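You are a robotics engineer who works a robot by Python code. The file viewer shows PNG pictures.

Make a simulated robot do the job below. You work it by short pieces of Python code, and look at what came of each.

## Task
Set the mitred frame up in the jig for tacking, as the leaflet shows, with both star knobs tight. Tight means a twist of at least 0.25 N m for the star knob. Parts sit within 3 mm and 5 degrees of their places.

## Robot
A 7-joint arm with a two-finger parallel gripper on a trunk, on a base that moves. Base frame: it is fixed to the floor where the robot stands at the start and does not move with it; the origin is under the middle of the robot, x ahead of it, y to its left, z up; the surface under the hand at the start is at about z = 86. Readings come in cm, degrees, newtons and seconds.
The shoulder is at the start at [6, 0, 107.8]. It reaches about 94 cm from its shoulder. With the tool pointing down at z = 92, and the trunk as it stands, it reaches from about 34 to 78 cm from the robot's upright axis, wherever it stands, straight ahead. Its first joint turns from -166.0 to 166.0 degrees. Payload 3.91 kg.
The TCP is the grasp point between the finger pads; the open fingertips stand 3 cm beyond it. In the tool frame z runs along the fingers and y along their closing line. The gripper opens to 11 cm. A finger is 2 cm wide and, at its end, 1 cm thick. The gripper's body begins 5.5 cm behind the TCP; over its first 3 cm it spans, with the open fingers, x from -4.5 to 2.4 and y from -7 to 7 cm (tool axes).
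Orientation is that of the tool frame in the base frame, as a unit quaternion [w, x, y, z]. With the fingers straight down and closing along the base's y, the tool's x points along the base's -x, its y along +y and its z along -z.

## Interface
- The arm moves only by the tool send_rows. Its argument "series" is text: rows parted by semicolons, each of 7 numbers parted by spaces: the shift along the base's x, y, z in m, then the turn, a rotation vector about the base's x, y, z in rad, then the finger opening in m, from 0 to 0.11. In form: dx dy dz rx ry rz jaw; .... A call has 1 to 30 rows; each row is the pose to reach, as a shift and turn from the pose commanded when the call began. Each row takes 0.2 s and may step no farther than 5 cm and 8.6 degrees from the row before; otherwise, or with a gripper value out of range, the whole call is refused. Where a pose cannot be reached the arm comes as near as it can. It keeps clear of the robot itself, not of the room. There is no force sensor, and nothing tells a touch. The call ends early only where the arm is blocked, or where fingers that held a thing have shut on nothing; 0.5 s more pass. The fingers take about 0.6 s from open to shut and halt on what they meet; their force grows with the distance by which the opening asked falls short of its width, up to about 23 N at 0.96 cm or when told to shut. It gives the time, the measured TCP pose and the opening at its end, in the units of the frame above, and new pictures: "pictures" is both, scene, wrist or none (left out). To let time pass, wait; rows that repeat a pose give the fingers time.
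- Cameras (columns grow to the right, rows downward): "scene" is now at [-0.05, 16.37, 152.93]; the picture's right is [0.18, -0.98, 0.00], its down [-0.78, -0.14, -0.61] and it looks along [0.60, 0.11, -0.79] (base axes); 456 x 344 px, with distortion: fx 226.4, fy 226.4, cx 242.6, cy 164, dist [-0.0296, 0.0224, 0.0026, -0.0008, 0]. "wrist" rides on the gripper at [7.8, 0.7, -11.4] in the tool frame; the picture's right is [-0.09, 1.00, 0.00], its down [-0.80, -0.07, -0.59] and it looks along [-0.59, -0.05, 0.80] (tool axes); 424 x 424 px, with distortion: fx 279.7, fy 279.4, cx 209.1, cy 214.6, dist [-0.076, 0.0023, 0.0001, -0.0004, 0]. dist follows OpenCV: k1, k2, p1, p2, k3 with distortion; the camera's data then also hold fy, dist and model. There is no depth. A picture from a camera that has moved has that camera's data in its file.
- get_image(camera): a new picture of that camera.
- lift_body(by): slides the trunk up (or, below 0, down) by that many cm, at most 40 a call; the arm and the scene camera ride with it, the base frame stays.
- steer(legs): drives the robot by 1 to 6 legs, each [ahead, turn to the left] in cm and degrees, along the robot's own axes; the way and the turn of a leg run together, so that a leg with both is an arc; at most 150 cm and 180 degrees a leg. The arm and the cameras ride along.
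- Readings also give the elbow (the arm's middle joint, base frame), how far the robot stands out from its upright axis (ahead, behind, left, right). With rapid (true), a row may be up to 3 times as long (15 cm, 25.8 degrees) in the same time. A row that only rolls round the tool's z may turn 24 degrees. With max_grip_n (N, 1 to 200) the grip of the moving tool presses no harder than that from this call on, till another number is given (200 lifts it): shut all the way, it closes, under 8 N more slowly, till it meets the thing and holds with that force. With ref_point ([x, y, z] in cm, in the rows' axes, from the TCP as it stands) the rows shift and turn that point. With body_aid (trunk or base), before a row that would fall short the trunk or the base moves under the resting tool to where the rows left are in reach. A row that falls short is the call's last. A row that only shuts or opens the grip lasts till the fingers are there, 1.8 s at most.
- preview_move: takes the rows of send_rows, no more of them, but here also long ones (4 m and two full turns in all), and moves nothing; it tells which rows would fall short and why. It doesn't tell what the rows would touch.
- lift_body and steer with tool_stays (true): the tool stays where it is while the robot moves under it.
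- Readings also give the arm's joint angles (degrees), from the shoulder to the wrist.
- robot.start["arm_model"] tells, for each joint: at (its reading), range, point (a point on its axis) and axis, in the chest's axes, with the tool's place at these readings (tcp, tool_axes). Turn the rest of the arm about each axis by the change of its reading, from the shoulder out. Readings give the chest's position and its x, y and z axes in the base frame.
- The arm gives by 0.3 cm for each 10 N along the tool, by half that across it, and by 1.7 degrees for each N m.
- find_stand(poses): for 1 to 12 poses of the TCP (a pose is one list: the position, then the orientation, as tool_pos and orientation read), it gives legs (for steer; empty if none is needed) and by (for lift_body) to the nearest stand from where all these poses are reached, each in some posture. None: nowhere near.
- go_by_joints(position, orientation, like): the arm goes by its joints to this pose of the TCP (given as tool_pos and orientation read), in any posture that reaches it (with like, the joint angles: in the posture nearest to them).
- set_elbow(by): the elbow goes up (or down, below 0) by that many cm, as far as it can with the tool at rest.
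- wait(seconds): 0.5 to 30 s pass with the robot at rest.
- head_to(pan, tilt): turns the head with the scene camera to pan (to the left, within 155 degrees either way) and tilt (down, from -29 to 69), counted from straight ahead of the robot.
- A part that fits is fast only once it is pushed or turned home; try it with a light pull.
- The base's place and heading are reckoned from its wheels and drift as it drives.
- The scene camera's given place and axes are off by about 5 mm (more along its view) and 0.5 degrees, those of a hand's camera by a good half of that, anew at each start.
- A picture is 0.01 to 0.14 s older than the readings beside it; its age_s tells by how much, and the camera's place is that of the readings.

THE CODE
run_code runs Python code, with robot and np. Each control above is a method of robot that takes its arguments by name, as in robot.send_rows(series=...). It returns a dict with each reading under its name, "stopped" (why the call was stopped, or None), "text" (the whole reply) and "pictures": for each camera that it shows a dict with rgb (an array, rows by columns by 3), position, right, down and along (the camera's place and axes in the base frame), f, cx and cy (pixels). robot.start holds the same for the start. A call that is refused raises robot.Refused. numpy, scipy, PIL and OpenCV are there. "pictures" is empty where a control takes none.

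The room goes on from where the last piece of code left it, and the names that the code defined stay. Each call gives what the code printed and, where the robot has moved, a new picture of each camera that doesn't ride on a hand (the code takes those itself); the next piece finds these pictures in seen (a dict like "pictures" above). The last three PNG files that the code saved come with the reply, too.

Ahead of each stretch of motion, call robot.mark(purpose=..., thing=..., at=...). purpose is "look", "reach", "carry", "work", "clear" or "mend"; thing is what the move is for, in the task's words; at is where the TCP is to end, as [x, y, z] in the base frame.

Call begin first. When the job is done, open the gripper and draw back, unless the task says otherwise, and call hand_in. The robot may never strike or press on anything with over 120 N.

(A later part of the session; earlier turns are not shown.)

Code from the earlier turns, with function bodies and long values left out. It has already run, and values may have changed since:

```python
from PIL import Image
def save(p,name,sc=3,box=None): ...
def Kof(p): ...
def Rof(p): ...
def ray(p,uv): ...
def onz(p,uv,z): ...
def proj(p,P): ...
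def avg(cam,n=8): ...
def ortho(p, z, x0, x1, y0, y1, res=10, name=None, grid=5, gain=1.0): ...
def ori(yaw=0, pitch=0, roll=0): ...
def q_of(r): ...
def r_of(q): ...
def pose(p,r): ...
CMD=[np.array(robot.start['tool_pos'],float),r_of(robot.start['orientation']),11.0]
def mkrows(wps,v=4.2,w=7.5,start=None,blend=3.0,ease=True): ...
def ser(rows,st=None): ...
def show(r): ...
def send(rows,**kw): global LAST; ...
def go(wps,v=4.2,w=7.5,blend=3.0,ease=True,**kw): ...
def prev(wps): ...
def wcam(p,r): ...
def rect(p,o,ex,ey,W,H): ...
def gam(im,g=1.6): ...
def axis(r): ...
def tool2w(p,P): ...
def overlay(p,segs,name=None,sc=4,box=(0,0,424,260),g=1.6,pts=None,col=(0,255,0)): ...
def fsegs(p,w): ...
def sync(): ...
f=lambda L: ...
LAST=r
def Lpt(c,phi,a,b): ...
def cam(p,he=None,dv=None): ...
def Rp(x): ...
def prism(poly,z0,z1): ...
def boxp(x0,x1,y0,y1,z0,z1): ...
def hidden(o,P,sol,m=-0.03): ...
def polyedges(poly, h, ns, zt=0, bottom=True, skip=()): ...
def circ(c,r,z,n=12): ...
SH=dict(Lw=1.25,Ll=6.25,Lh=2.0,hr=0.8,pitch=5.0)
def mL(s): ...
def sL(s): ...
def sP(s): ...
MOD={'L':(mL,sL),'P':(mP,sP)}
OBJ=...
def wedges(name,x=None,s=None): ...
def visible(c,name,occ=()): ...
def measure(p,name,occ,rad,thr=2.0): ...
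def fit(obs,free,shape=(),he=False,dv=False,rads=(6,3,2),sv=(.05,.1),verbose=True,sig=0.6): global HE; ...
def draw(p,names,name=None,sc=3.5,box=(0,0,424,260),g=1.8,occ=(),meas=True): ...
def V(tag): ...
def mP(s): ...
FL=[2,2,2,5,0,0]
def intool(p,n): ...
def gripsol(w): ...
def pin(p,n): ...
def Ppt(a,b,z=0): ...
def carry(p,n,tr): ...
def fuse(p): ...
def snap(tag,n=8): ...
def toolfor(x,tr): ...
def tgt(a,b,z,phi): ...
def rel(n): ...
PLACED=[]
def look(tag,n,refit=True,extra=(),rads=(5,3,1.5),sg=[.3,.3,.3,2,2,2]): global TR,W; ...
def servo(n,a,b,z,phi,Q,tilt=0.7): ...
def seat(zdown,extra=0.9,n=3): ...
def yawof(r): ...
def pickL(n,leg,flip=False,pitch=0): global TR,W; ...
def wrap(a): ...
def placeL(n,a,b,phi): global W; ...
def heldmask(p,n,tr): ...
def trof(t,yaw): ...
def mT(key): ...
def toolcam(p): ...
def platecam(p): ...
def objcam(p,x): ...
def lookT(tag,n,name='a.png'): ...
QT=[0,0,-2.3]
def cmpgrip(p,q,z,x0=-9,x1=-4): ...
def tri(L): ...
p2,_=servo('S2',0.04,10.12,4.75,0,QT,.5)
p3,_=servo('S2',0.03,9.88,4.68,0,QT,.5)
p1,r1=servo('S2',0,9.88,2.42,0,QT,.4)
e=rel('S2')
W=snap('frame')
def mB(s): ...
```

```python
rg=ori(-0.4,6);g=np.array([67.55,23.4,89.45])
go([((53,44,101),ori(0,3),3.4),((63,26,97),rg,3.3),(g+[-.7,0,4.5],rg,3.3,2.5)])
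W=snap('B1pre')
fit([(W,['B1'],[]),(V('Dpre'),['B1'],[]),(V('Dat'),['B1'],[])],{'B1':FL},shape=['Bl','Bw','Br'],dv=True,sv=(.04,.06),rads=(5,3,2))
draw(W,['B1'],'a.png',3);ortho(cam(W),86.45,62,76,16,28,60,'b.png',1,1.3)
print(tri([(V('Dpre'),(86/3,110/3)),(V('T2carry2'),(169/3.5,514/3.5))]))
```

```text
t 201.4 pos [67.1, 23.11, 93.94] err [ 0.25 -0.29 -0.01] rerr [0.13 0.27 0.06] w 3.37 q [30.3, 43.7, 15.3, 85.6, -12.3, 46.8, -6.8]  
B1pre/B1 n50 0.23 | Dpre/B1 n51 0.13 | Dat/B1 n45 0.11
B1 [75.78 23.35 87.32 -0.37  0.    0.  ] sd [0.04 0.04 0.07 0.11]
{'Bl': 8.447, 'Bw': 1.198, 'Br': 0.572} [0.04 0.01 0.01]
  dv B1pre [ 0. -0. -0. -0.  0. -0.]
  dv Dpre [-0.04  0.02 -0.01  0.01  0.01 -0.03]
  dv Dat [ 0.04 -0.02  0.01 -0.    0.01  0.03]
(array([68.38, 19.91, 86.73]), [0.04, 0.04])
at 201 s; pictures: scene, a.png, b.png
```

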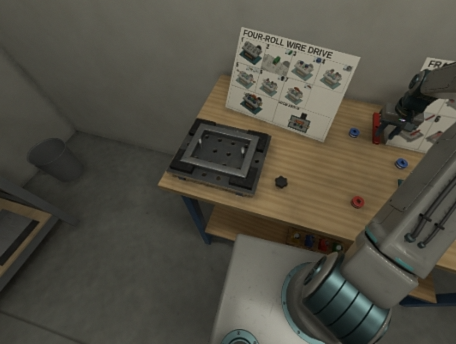

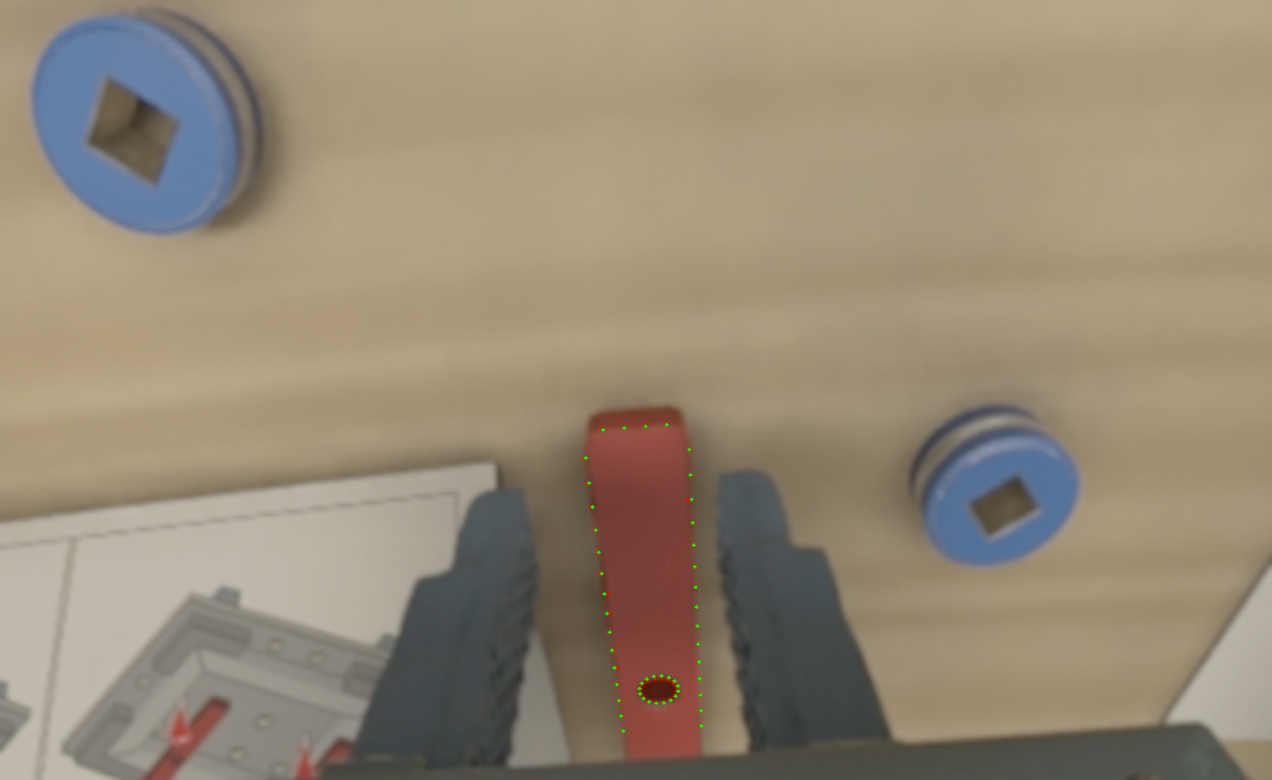

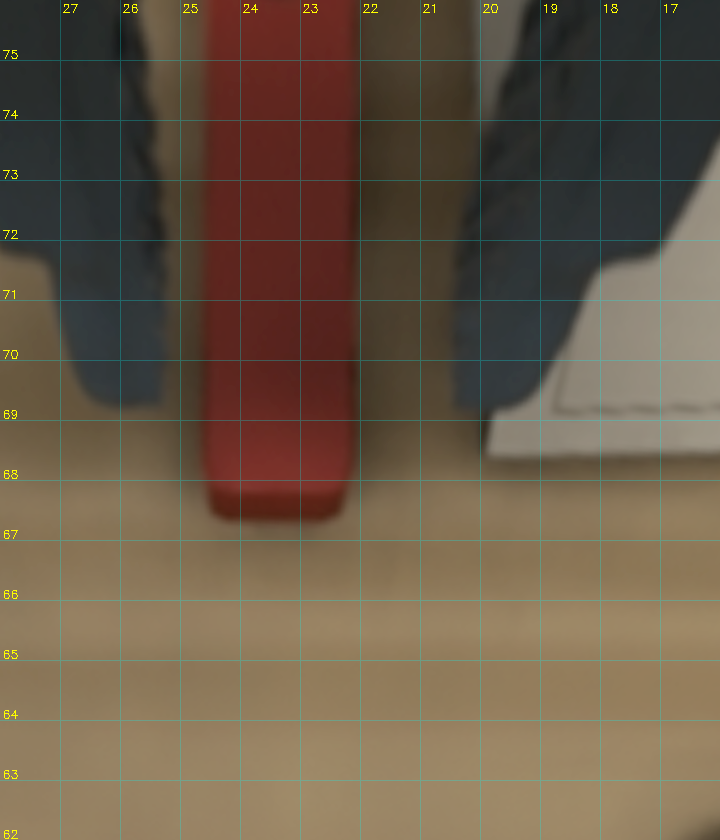

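```python
g=np.array([67.65,23.5,89.52])
go([(g+[0,0,1.5],rg,3.3,1.4),(g,rg,3.3,0.7)])
send([(CMD[0],CMD[1],0)])
W=snap('B1pinch');draw(W,['B1'],'a.png',2.5,meas=False)
assert 2.2<LAST['width']<2.6
robot.mark(purpose='work',thing='clamp bar',at=(g+[-11,.8,.1]).tolist())
go([(g+[-11,.8,.1],None,0)],v=1.8,blend=4)
W=snap('B1slid');OBJ['B1'][1][:3]+=[-11,.8,0]
fit([(W,['B1'],[])],{'B1':FL},rads=(7,4,2));draw(W,['B1'],'b.png',2.5);
```

```text
t 202.9 pos [67.87, 23.5, 89.6] err [0.22 0.   0.08] rerr [0.13 0.27 0.06] w 3.37 q [29.7, 48.6, 15.4, 84.6, -14.6, 43.2, -5.0]  
t 203.5 pos [67.99, 23.51, 89.8] err [0.34 0.01 0.28] rerr [ 0.14  0.15 -0.05] w 2.37 q [29.7, 48.5, 15.4, 84.5, -14.5, 43.3, -5.0]  
t 205.7 pos [56.66, 24.25, 89.66] err [ 0.01 -0.05  0.04] rerr [ 0.01 -0.19  0.17] w 2.4 q [34.4, 36.1, 15.0, 110.3, -14.1, 29.4, -5.8]  
B1slid/B1 n16 0.09
B1 [64.73 24.21 87.39 -0.38  0.    0.  ] sd [0.09 0.04 0.13 0.47]
at 206 s; pictures: scene, a.png, b.png
```

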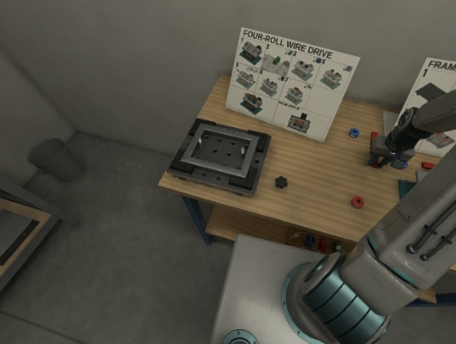

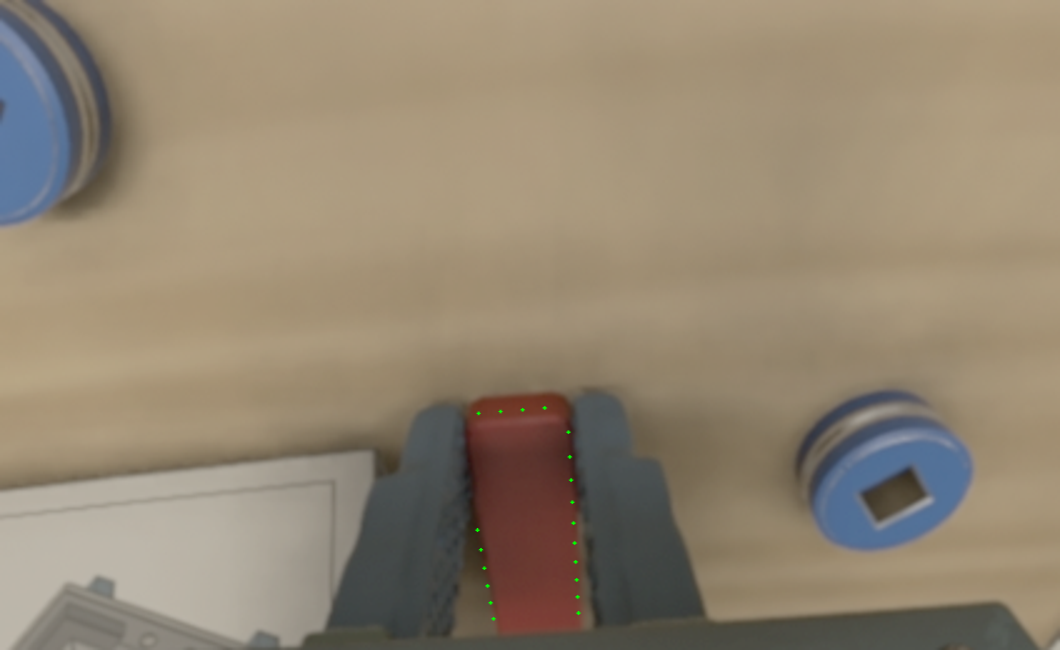

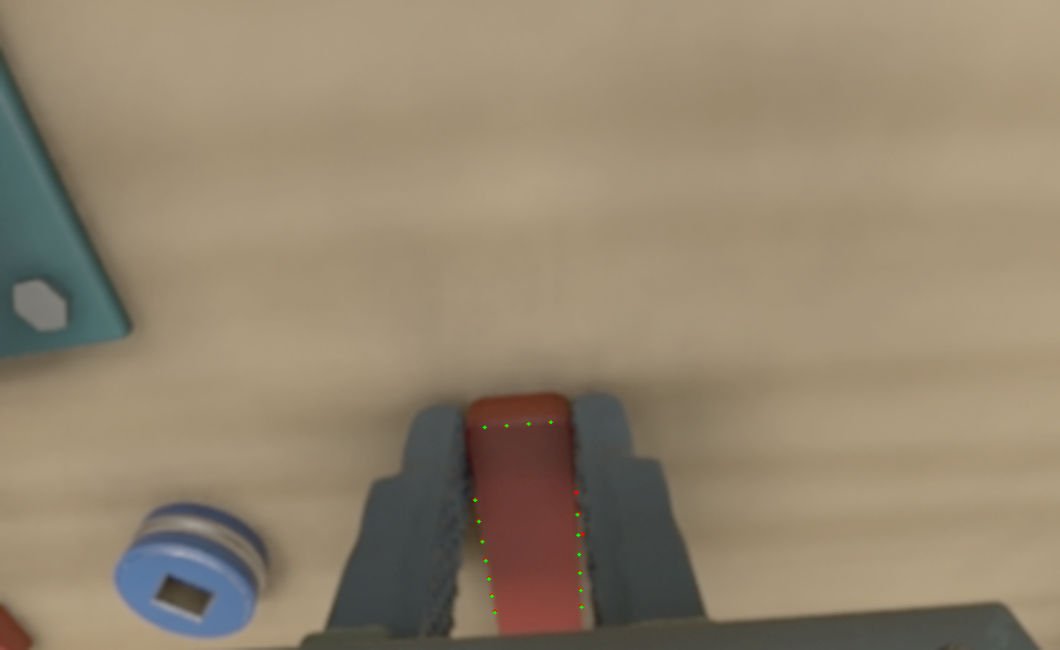

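```python
g=np.array([64.6,24.22,89.38]);rg=ori(-.4)
robot.mark(purpose='reach',thing='clamp bar',at=g.tolist())
send([(CMD[0],CMD[1],3.7)])
go([(CMD[0]+[2,0,.9],None,3.7,2),(g+[-1,0,.9],rg,3.7,2.2),(g,rg,3.7,.6)])
send([(CMD[0],CMD[1],0)])
Wb=snap('B1grip');fit([(Wb,['B1'],[])],{'B1':[1,1,.05,2,0,0]},rads=(6,3,1.5));TR=pin(Wb,'B1')
robot.mark(purpose='carry',thing='clamp bar',at=Ppt(0,7.5,5.7).tolist())
go([(CMD[0]+[0,0,2],None,0,.8)])
W=snap('B1lift');carry(W,'B1',TR);fit([(W,['B1'],[])],{'B1':[1,1,.05,2,0,0]},rads=(4,1.5));pin(W,'B1')
draw(W,['B1'],'a.png',3);cmpgrip(Wb,W,-TR[0][2],-8.5,3)
```

```text
t 206.3 pos [56.61, 24.25, 89.64] err [-0.04 -0.05  0.02] rerr [ 0.14 -0.07 -0.05] w 3.66 q [34.3, 36.1, 15.0, 110.3, -14.1, 29.5, -5.8]  
t 208.2 pos [64.6, 24.21, 89.43] err [ 0.   -0.01  0.05] rerr [-0.   -0.11 -0.06] w 3.66 q [28.8, 46.6, 13.9, 88.4, -13.9, 46.5, -4.7]  
t 208.8 pos [64.61, 24.22, 89.43] err [0.01 0.   0.05] rerr [-0.   -0.11 -0.06] w 2.38 q [28.7, 46.6, 13.8, 88.4, -13.9, 46.5, -4.6]  
B1grip/B1 n43 0.20
B1 [64.44 24.29 87.42 -0.4   0.    0.  ] sd [0.03 0.01 0.04 0.11]
in tool [0.12 0.01 1.94] [0.04 0.13 0.  ]
t 210.1 pos [64.63, 24.14, 91.45] err [ 0.03 -0.08  0.07] rerr [ 0.11 -0.11 -0.06] w 2.38 q [28.9, 44.9, 14.2, 87.9, -13.3, 48.8, -5.0]  
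B1lift/B1 n43 0.11
B1 [64.62 24.17 89.52 -0.53  0.05  0.04] sd [0.03 0.01 0.04 0.1 ]
in tool [ 0.09 -0.    1.94] [-0.09  0.13  0.  ]
at 210 s; pictures: scene, a.png, b.png
```

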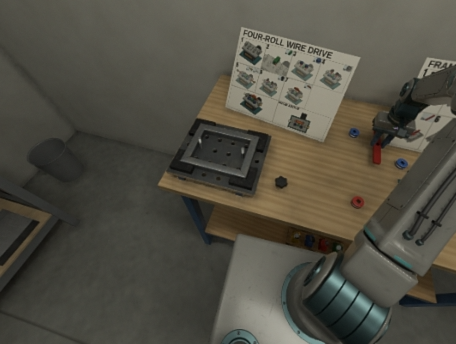

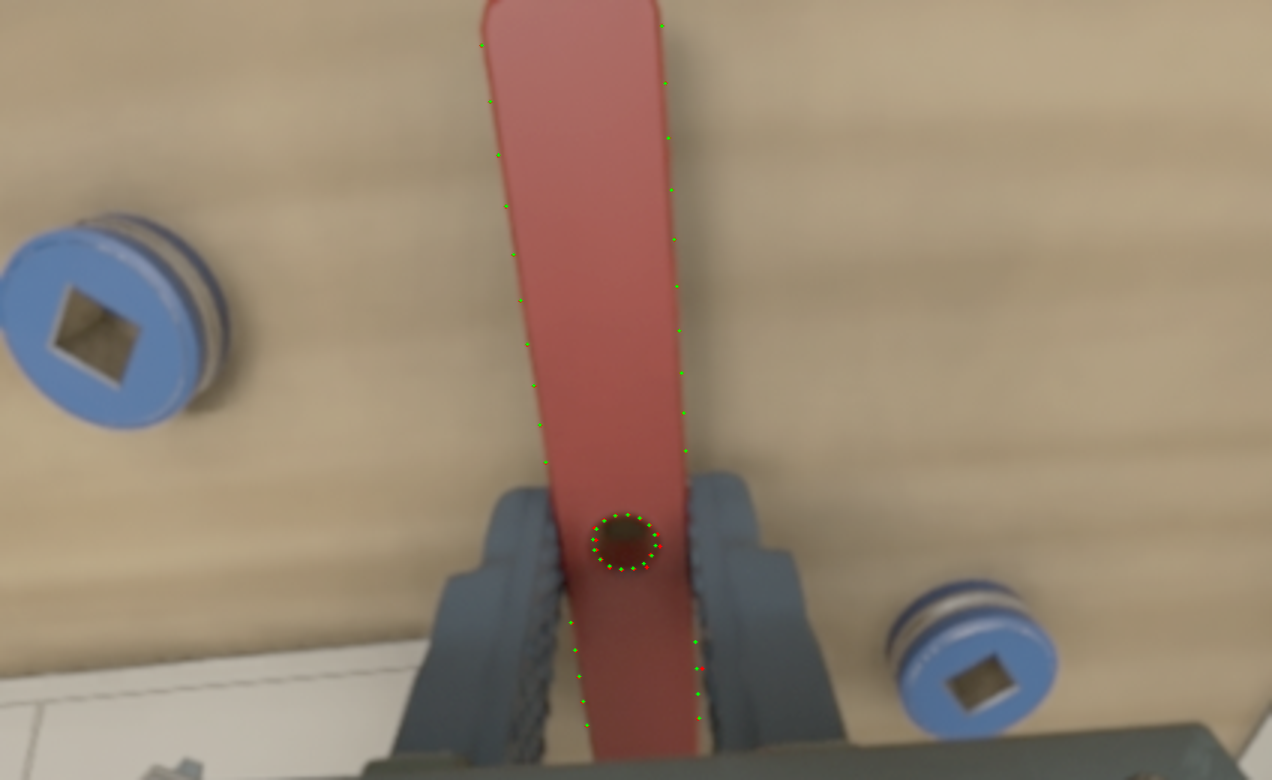

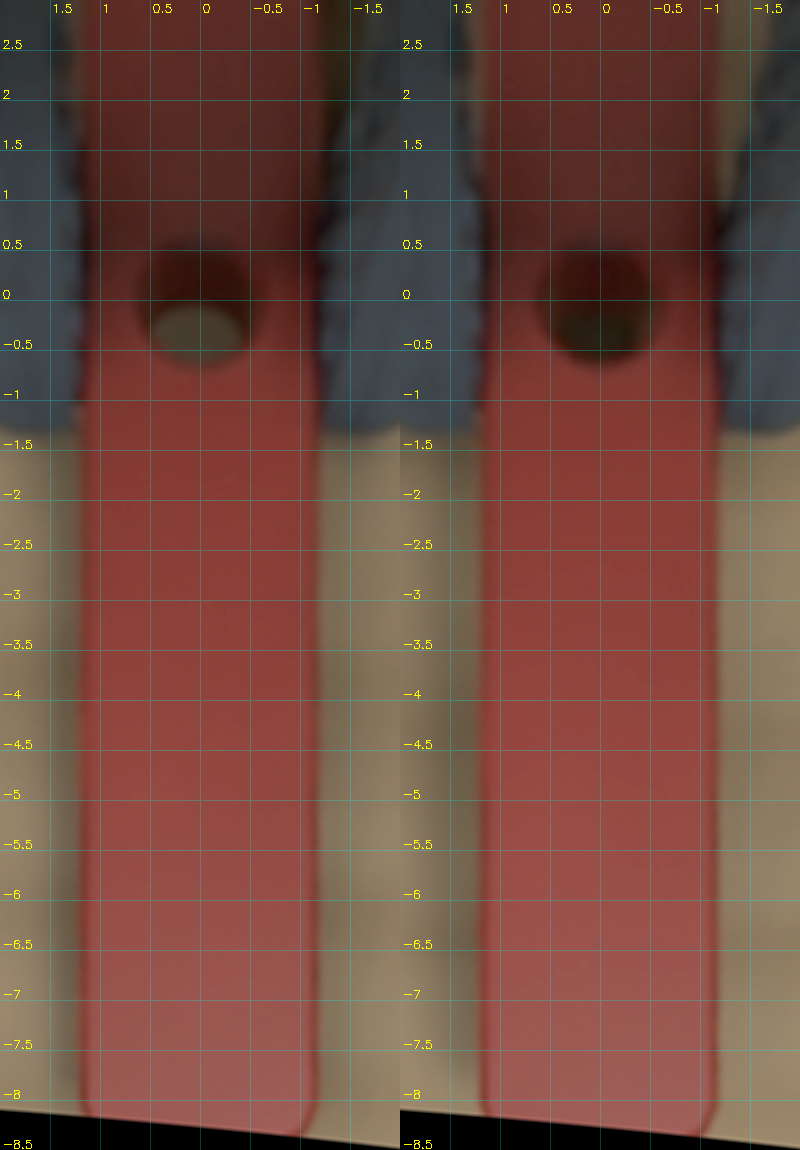

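```python
print('stud tops',tri([(V('T1hov'),(1124/3-.5,107/3-.5)),(V('S1set'),(780/3-.5,526/3-.5)),(V('Ahover'),(1147/3.5-.5,55/3.5-.5))]),Ppt(0,-7.5))
TR=trof([0.03,0,2.0],0)
p1,r1=toolfor(tgt(0,7.5,3.55,0),TR);r1=ori(yawof(r1))
h=p1+[0,0,3.15]
go([(CMD[0]+[-1,0,4],None,0,2),((54,32,100),r1,0,3.4),((44,58,101),r1,0,4),(h+[0,-4,2.3],r1,0,3.8),(h+[0,0,1.0],r1,0,1.6),(h,r1,0,.6)],blend=4)
lookT('B1hov','B1');cmpgrip(Wb,W,-2,-3,3)
```

```text
stud tops (array([43.35, 68.54, 94.81]), [0.0, 0.02, 0.02]) [43.35 68.56 89.67]
t 215.3 pos [42.97, 83.49, 98.53] err [-0.03 -0.06  0.16] rerr [ 0.23 -0.11  0.27] w 2.38 q [-29.9, 38.4, 26.6, 90.1, -19.6, 56.0, 65.2]  
 dv [-0.02 -0.03 -0.03 -0.01  0.    0.01] n 81
 by grip [ 0.01  7.46  6.73  0.23  0.12 -0.16]  seen [ 0.01  7.46  6.73  0.23  0.12 -0.16]
at 215 s; pictures: scene, a.png, b.png
```

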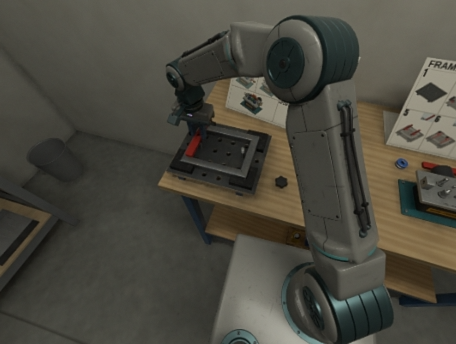

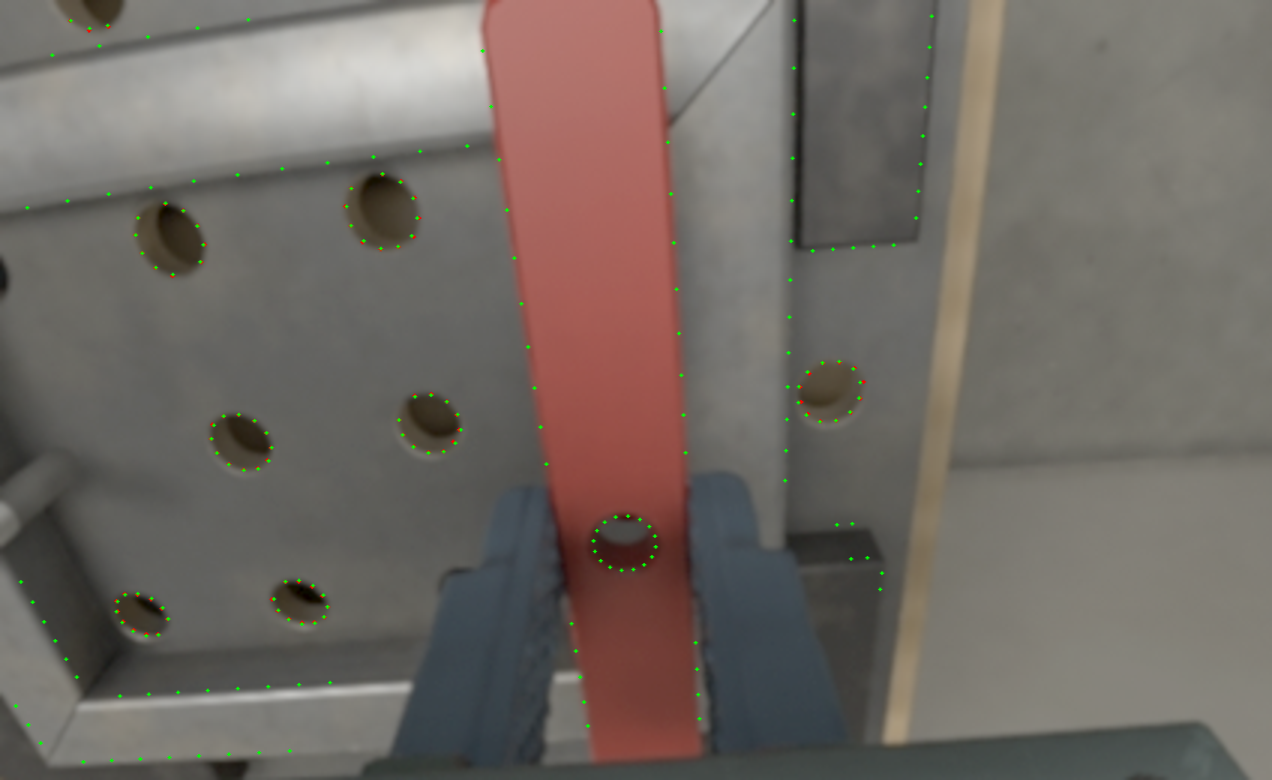

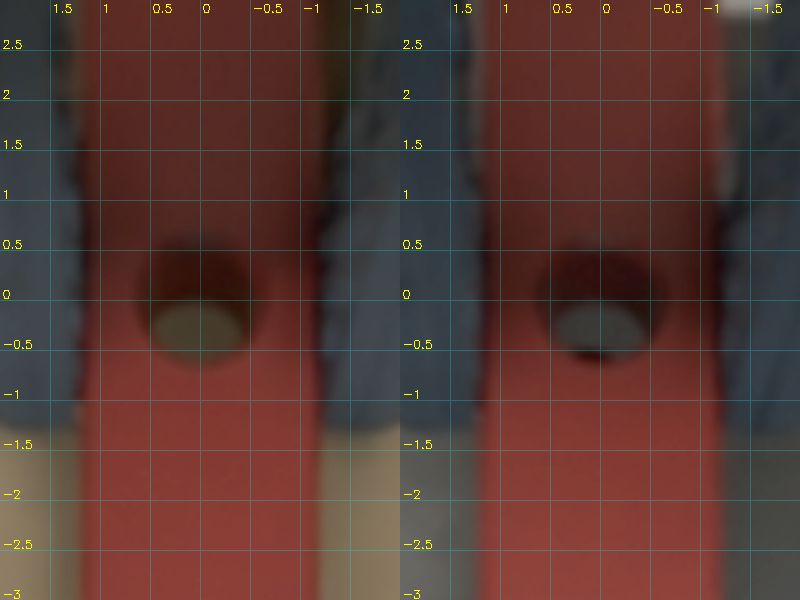

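```python
QB=[0,0,-1]
p1,r1=servo('B1',0,7.48,5.5,0.1,QB,.4)
go([(p1,r1,0,.35)],blend=1)
lookT('B1in','B1');
```

```text
t 216.6 pos [43.17, 83.64, 97.25] err [0.18 0.07 0.1 ] rerr [ 0.05 -0.06 -0.06] w 2.38 q [-30.5, 39.6, 25.9, 90.2, -20.0, 54.8, 65.9]  
 dv [-0.04  0.01 -0.05  0.01 -0.   -0.01] n 83
 by grip [ 0.11  7.61  5.39 -0.2   0.02 -0.01]  seen [ 0.11  7.61  5.39 -0.2   0.02 -0.01]
at 217 s; pictures: scene, a.png
```

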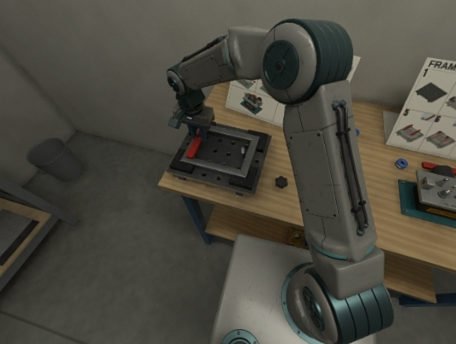

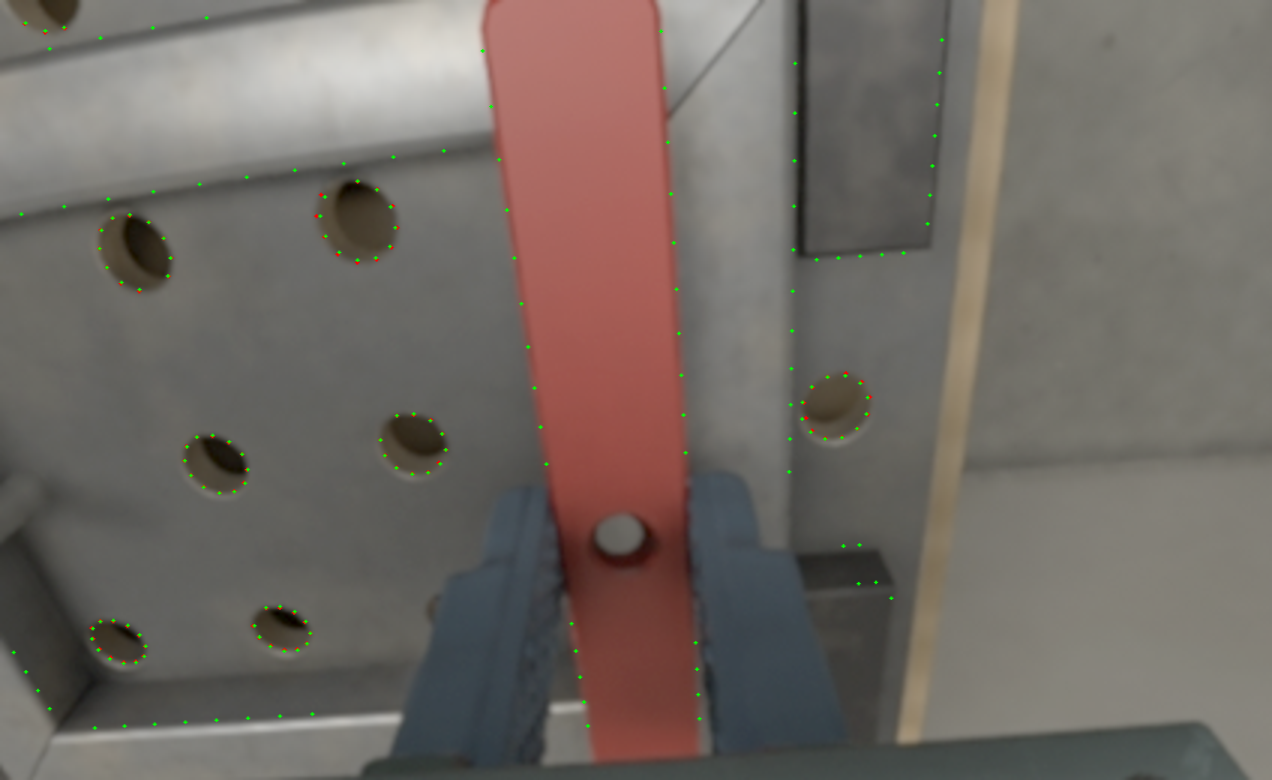

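```python
p1,r1=servo('B1',0.04,7.53,3.58,0,QB,.4)
go([(p1,r1,0,.45)],blend=1.5)
lookT('B1set','B1','c.png');e=rel('B1');assert e[2]<3.85
robot.mark(purpose='clear',thing='clamp bar',at=(CMD[0]+[0,0,6]).tolist())
send([(CMD[0],CMD[1],3.6)]);PLACED.append('B1');OBJ['B1'][1]=tgt(e[0],e[1],3.53,e[3])
OBJ['B2']=['B',np.array([62.9,0.5,87.33,91.5,0,0])]
x=OBJ['B2'][1];g=np.r_[x[:2],89.4];rg=ori(x[3])
robot.mark(purpose='reach',thing='clamp bar',at=g.tolist())
go([(CMD[0]+[0,0,2],None,3.6,1.6),(CMD[0]+[0,0,6],None,3.6,2.8),((46,72,103),ori(12),3.6),((58,26,105),ori(66),3.6),((62,8,104.5),ori(86),3.6),(g+[-.3,0,9],rg,3.6,3)])
W=snap('B2pre')
fit([(W,['B2'],[])],{'B2':[1,1,.05,3,0,0]},rads=(9,5,2))
draw(W,['B2'],'a.png',3);ortho(cam(W),87.33,52,72,-10,14,45,'b.png',1,1.3);
```

```text
t 217.9 pos [42.98, 83.51, 95.42] err [0.05 0.01 0.09] rerr [-0.06 -0.07 -0.14] w 2.38 q [-30.8, 40.7, 25.3, 91.3, -20.5, 52.6, 66.2]  
 dv [-0.03 -0.04 -0.04 -0.01  0.01  0.01] n 81
 by grip [-0.04  7.44  3.7  -0.03 -0.09  0.01]  seen [-0.04  7.44  3.7  -0.03 -0.09  0.01]
t 218.6 pos [43.08, 83.58, 95.36] err [0.15 0.08 0.03] rerr [-0.06 -0.07 -0.14] w 3.55 q [-30.8, 40.8, 25.3, 91.1, -20.5, 52.8, 66.2]  
t 224.2 pos [62.8, 0.51, 98.4] err [0.2  0.01 0.  ] rerr [0.08 0.08 0.28] w 3.55 q [55.4, 56.2, 33.7, 58.7, -28.9, 72.7, -112.9]  
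B2pre/B2 n50 0.33
B2 [62.86  0.74 87.31 91.48  0.    0.  ] sd [0.01 0.04 0.05 0.14]
at 224 s; pictures: scene, c.png, a.png, b.png
```

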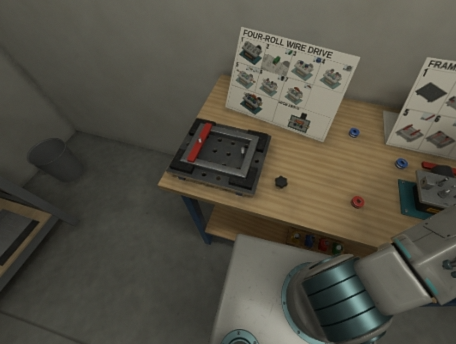

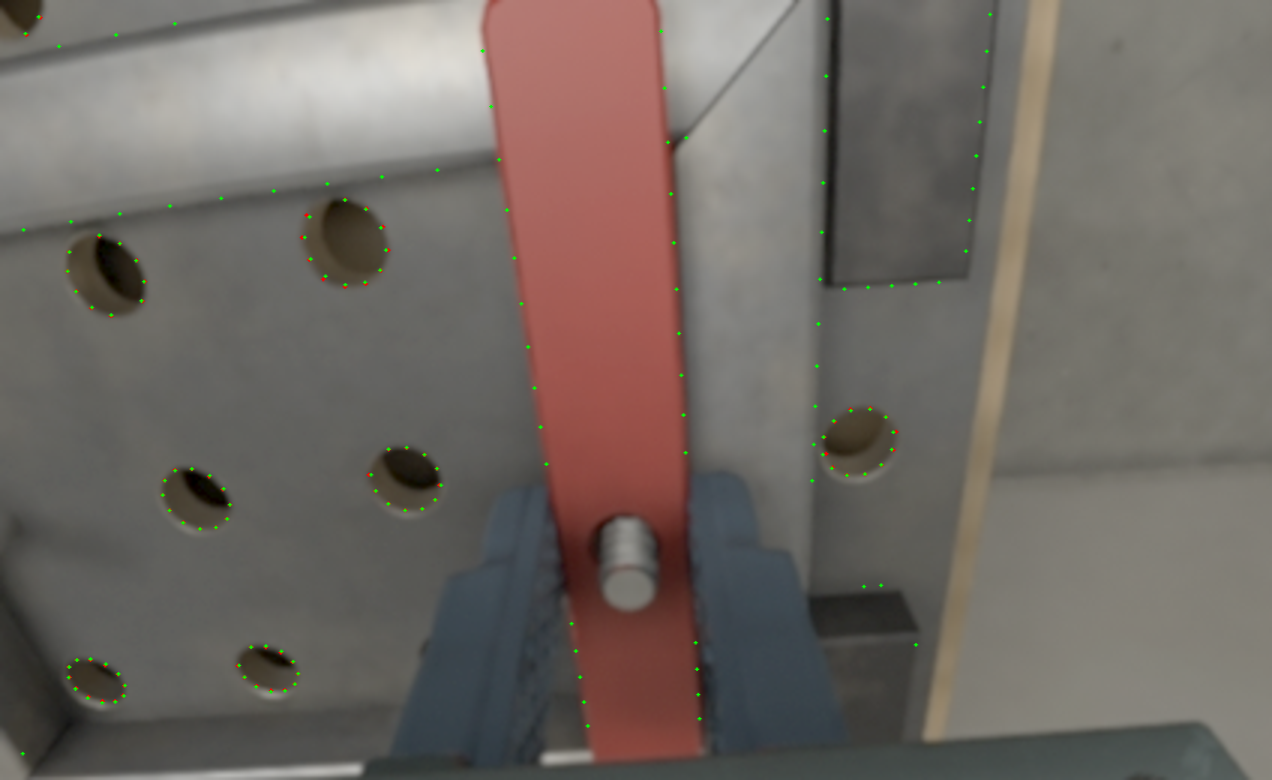

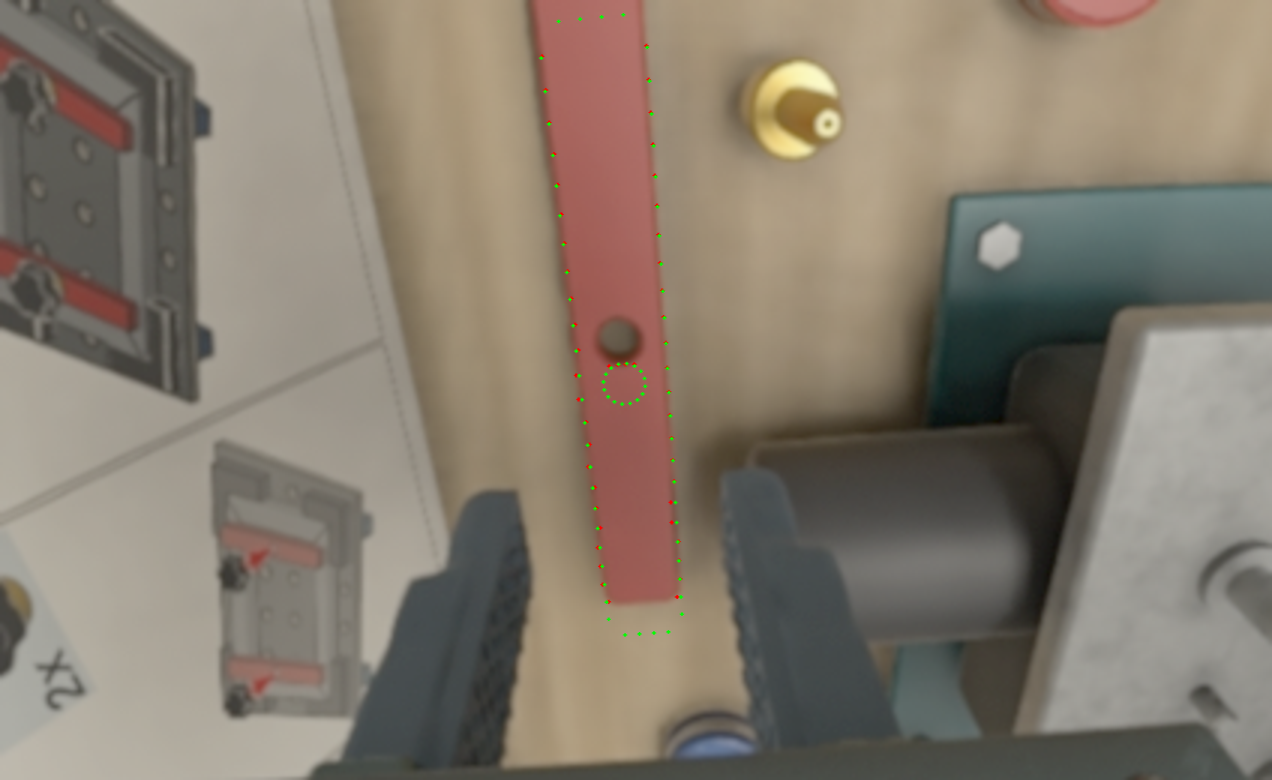

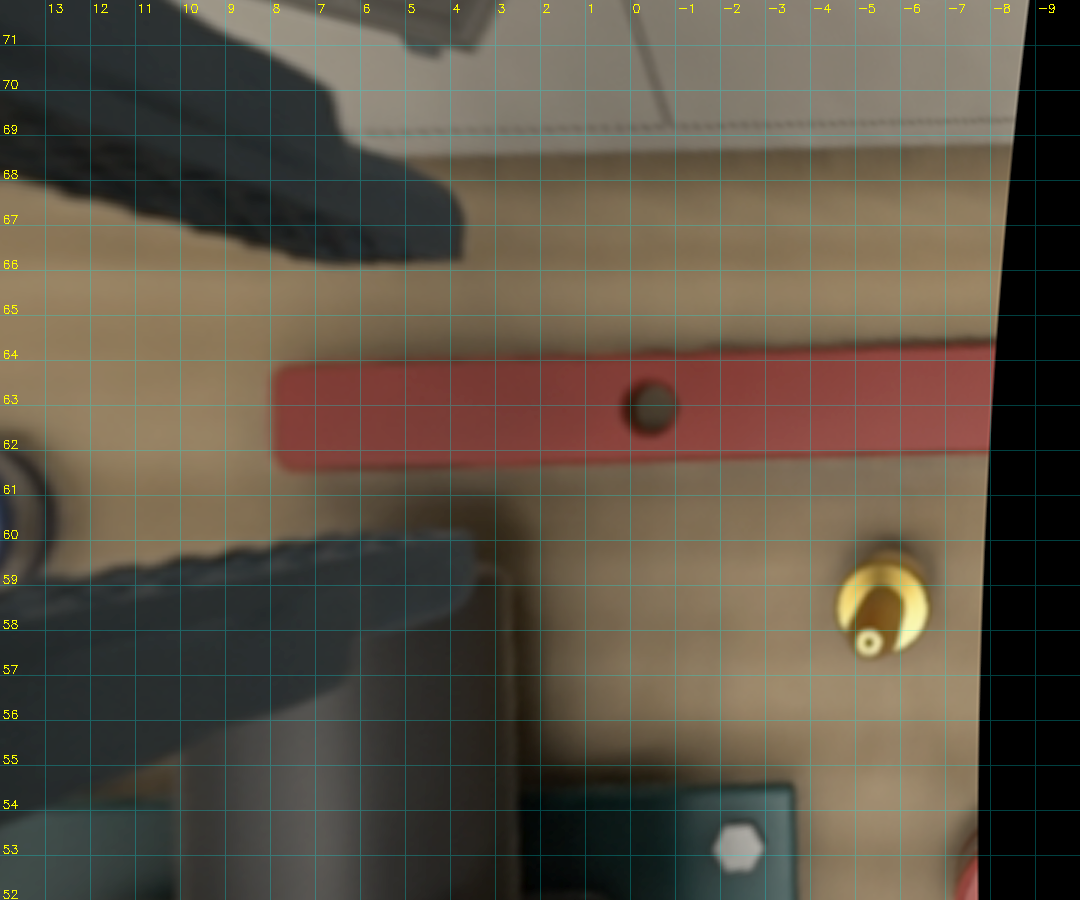

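```python
OBJ['B2'][1]=np.array([62.92,-.45,87.33,91.5,0,0])
fit([(W,['B2'],[])],{'B2':[1,1,.05,3,0,0]},rads=(3,2))
x=OBJ['B2'][1];g=np.r_[x[:2],89.4];rg=ori(x[3])
go([(g+[0,0,4],rg,3.6,2.4),(g+[0,0,1.5],rg,3.6,1.4),(g,rg,3.6,0.7)])
send([(CMD[0],CMD[1],0)])
Wb=snap('B2grip');fit([(Wb,['B2'],[])],{'B2':[1,1,.02,2,0,0]},rads=(6,3,1.5));TR=pin(Wb,'B2')
robot.mark(purpose='carry',thing='clamp bar',at=Ppt(0,-7.5,5.7).tolist())
go([(CMD[0]+[0,0,2],None,0,.8)])
W=snap('B2lift');cmpgrip(Wb,W,-TR[0][2],-8.5,3)
```

```text
B2pre/B2 n66 0.38
B2 [62.9  -0.48 87.33 91.29  0.    0.  ] sd [0.01 0.03 0.05 0.13]
t 226.1 pos [63.03, -0.6, 89.58] err [ 0.13 -0.12  0.18] rerr [-0.    0.16  0.49] w 3.55 q [55.0, 63.1, 31.0, 59.5, -30.7, 64.8, -112.7]  
t 226.7 pos [63.0, -0.61, 89.55] err [ 0.1  -0.13  0.15] rerr [-0.    0.16 -0.16] w 2.38 q [54.8, 63.2, 30.9, 59.2, -30.6, 64.9, -112.3]  
B2grip/B2 n45 0.43
B2 [62.96 -0.53 87.33 91.2   0.    0.  ] sd [0.01 0.03 0.02 0.11]
in tool [-0.08  0.    2.19] [ 0.03  0.01 -0.2 ]
t 228.1 pos [63.08, -0.52, 91.38] err [ 0.18 -0.04 -0.02] rerr [-0.    0.16 -0.16] w 2.39 q [54.7, 61.9, 31.3, 58.5, -30.0, 66.8, -112.6]
at 228 s; pictures: scene, b.png
```

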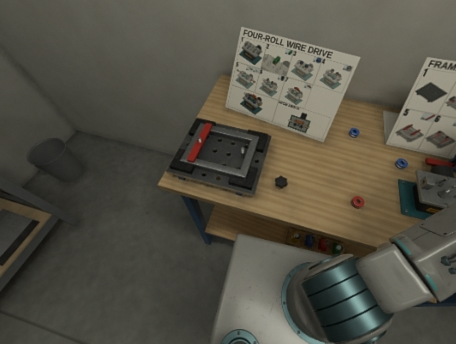

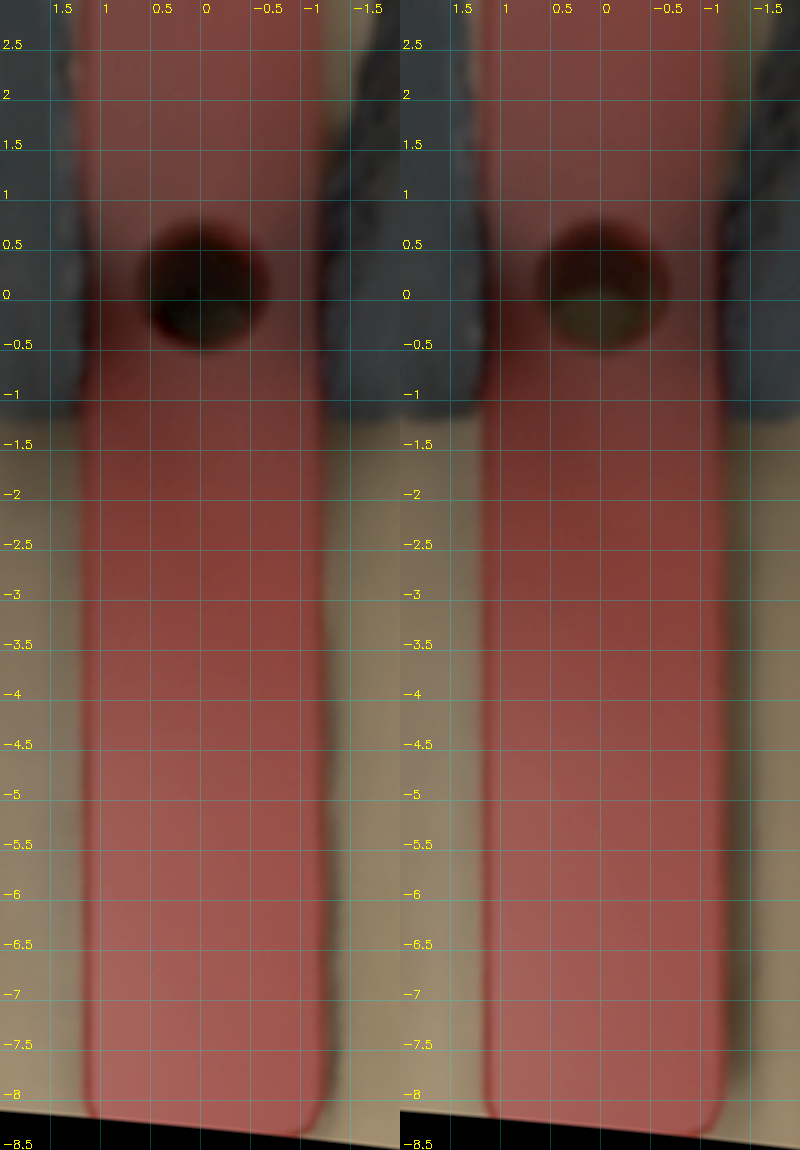

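```python
TR=trof([-0.1,-.02,2.17],0)
p1,r1=toolfor(tgt(0,-7.5,3.55,0),TR);r1=ori(yawof(r1))
h=p1+[0,0,3.15]
rows=mkrows([(CMD[0]+[0,0,7],None,0,2.4),((62.5,6,101),ori(90),0,3.4),((60,23,101),ori(78),0,4),((46,58,101),ori(10),0,4),(h+[0,-2,2],r1,0,3.6),(h+[0,0,.9],r1,0,1.6),(h,r1,0,.6)],blend=4);print(len(rows))
send(rows)
lookT('B2hov','B2');cmpgrip(Wb,W,-2.17,-3,3)
```

```text
27
t 233.9 pos [43.48, 68.55, 98.49] err [ 0.23 -0.03 -0.05] rerr [-0.    0.23  0.38] w 2.39 q [-13.6, 24.9, 27.4, 113.0, -15.5, 45.7, 52.3]  
 dv [-0.01  0.05  0.01  0.01 -0.    0.01] n 74
 by grip [ 0.11 -7.53  6.64  0.41  0.03  0.24]  seen [ 0.11 -7.53  6.64  0.41  0.03  0.24]
at 234 s; pictures: scene, a.png, b.png
```

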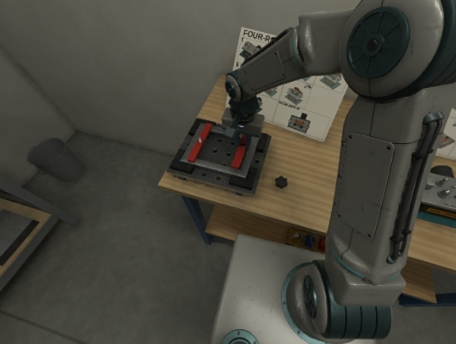

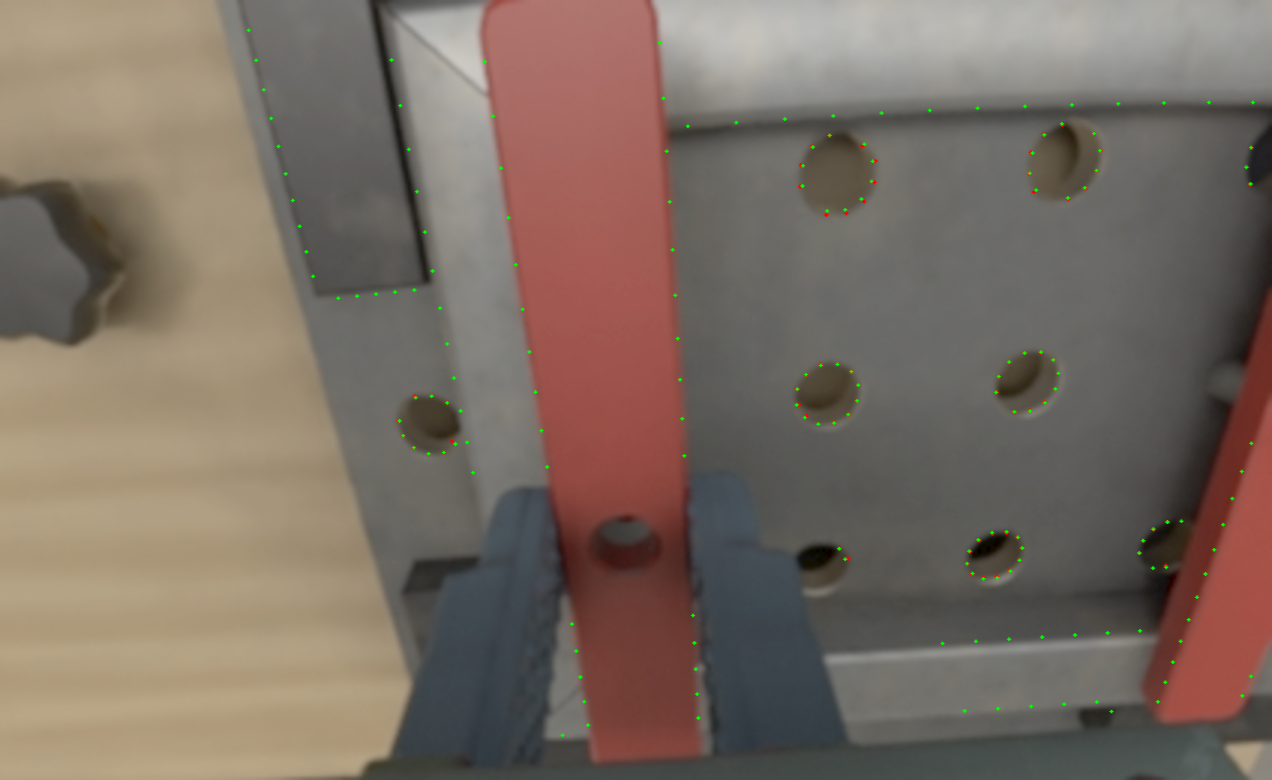

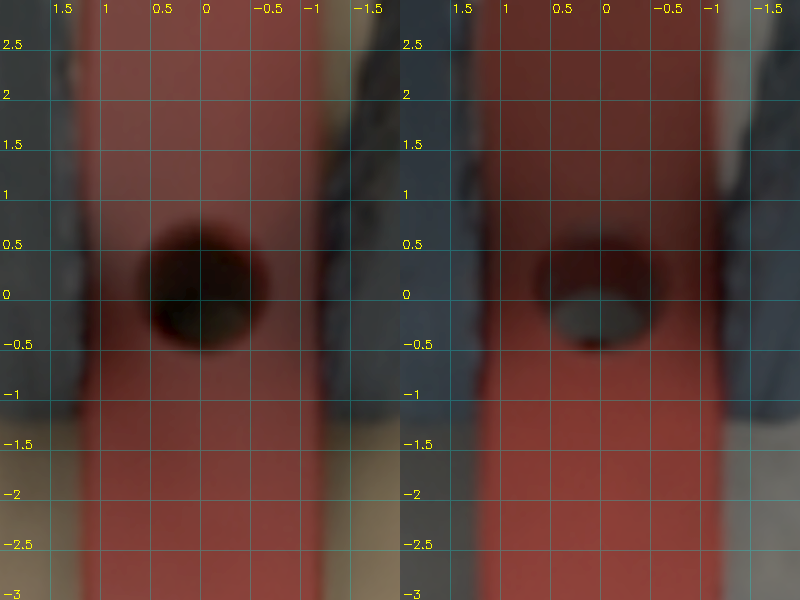

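```python
p1,r1=servo('B2',0.03,-7.51,5.5,0.2,QB,.4)
go([(p1,r1,0,.35)],blend=1)
lookT('B2in','B2','b.png');e=rel('B2');assert e[2]<5.72
p1,r1=servo('B2',0.3*e[0],-7.5+.3*(e[1]+7.5),3.5,0,QB,.4)
go([(p1,r1,0,.45)],blend=1.5)
lookT('B2set','B2','c.png');e=rel('B2');assert e[2]<3.85
robot.mark(purpose='clear',thing='clamp bar',at=(CMD[0]+[0,0,6]).tolist())
send([(CMD[0],CMD[1],3.6)]);PLACED.append('B2');OBJ['B2'][1]=tgt(e[0],e[1],3.53,e[3])
K,er=tri([(V('Dhover'),(248/3,555/3)),(V('Bpre'),(1062/3,698/3))]);print(K,er)
Image.fromarray(np.hstack([ortho(cam(V(t)),K[2],K[0]-4,K[0]+4,K[1]-4,K[1]+4,50,None,1,1.6) for t in('Dhover','Bpre','T2carry2')])).save('a.png')
```

```text
t 235.6 pos [43.35, 68.5, 97.48] err [ 0.18 -0.09  0.08] rerr [0.01 0.09 0.02] w 2.39 q [-14.1, 25.7, 26.7, 113.7, -16.1, 44.2, 53.3]  
 dv [-0.01  0.06  0.04  0.01  0.    0.02] n 72
 by grip [ 0.05 -7.58  5.6  -0.13  0.05  0.06]  seen [ 0.05 -7.58  5.6  -0.13  0.05  0.06]
t 237.1 pos [43.28, 68.55, 95.46] err [ 0.14 -0.1   0.16] rerr [ 0.15 -0.22 -0.22] w 2.39 q [-14.4, 27.8, 26.7, 114.8, -18.8, 41.3, 55.9]  
 dv [-0.02 -0.02 -0.05 -0.01 -0.    0.02] n 69
 by grip [ 0.04 -7.53  3.54 -0.24  0.11 -0.33]  seen [ 0.04 -7.53  3.54 -0.24  0.11 -0.33]
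t 238.5 pos [43.21, 68.55, 95.17] err [ 0.07 -0.1  -0.13] rerr [-0.2   0.35  0.12] w 3.58 q [-14.3, 28.1, 26.8, 114.6, -18.7, 41.5, 55.5]  
[38.86 53.84 88.85] [0.12, 0.12]
at 238 s; pictures: scene, b.png, c.png, a.png
```

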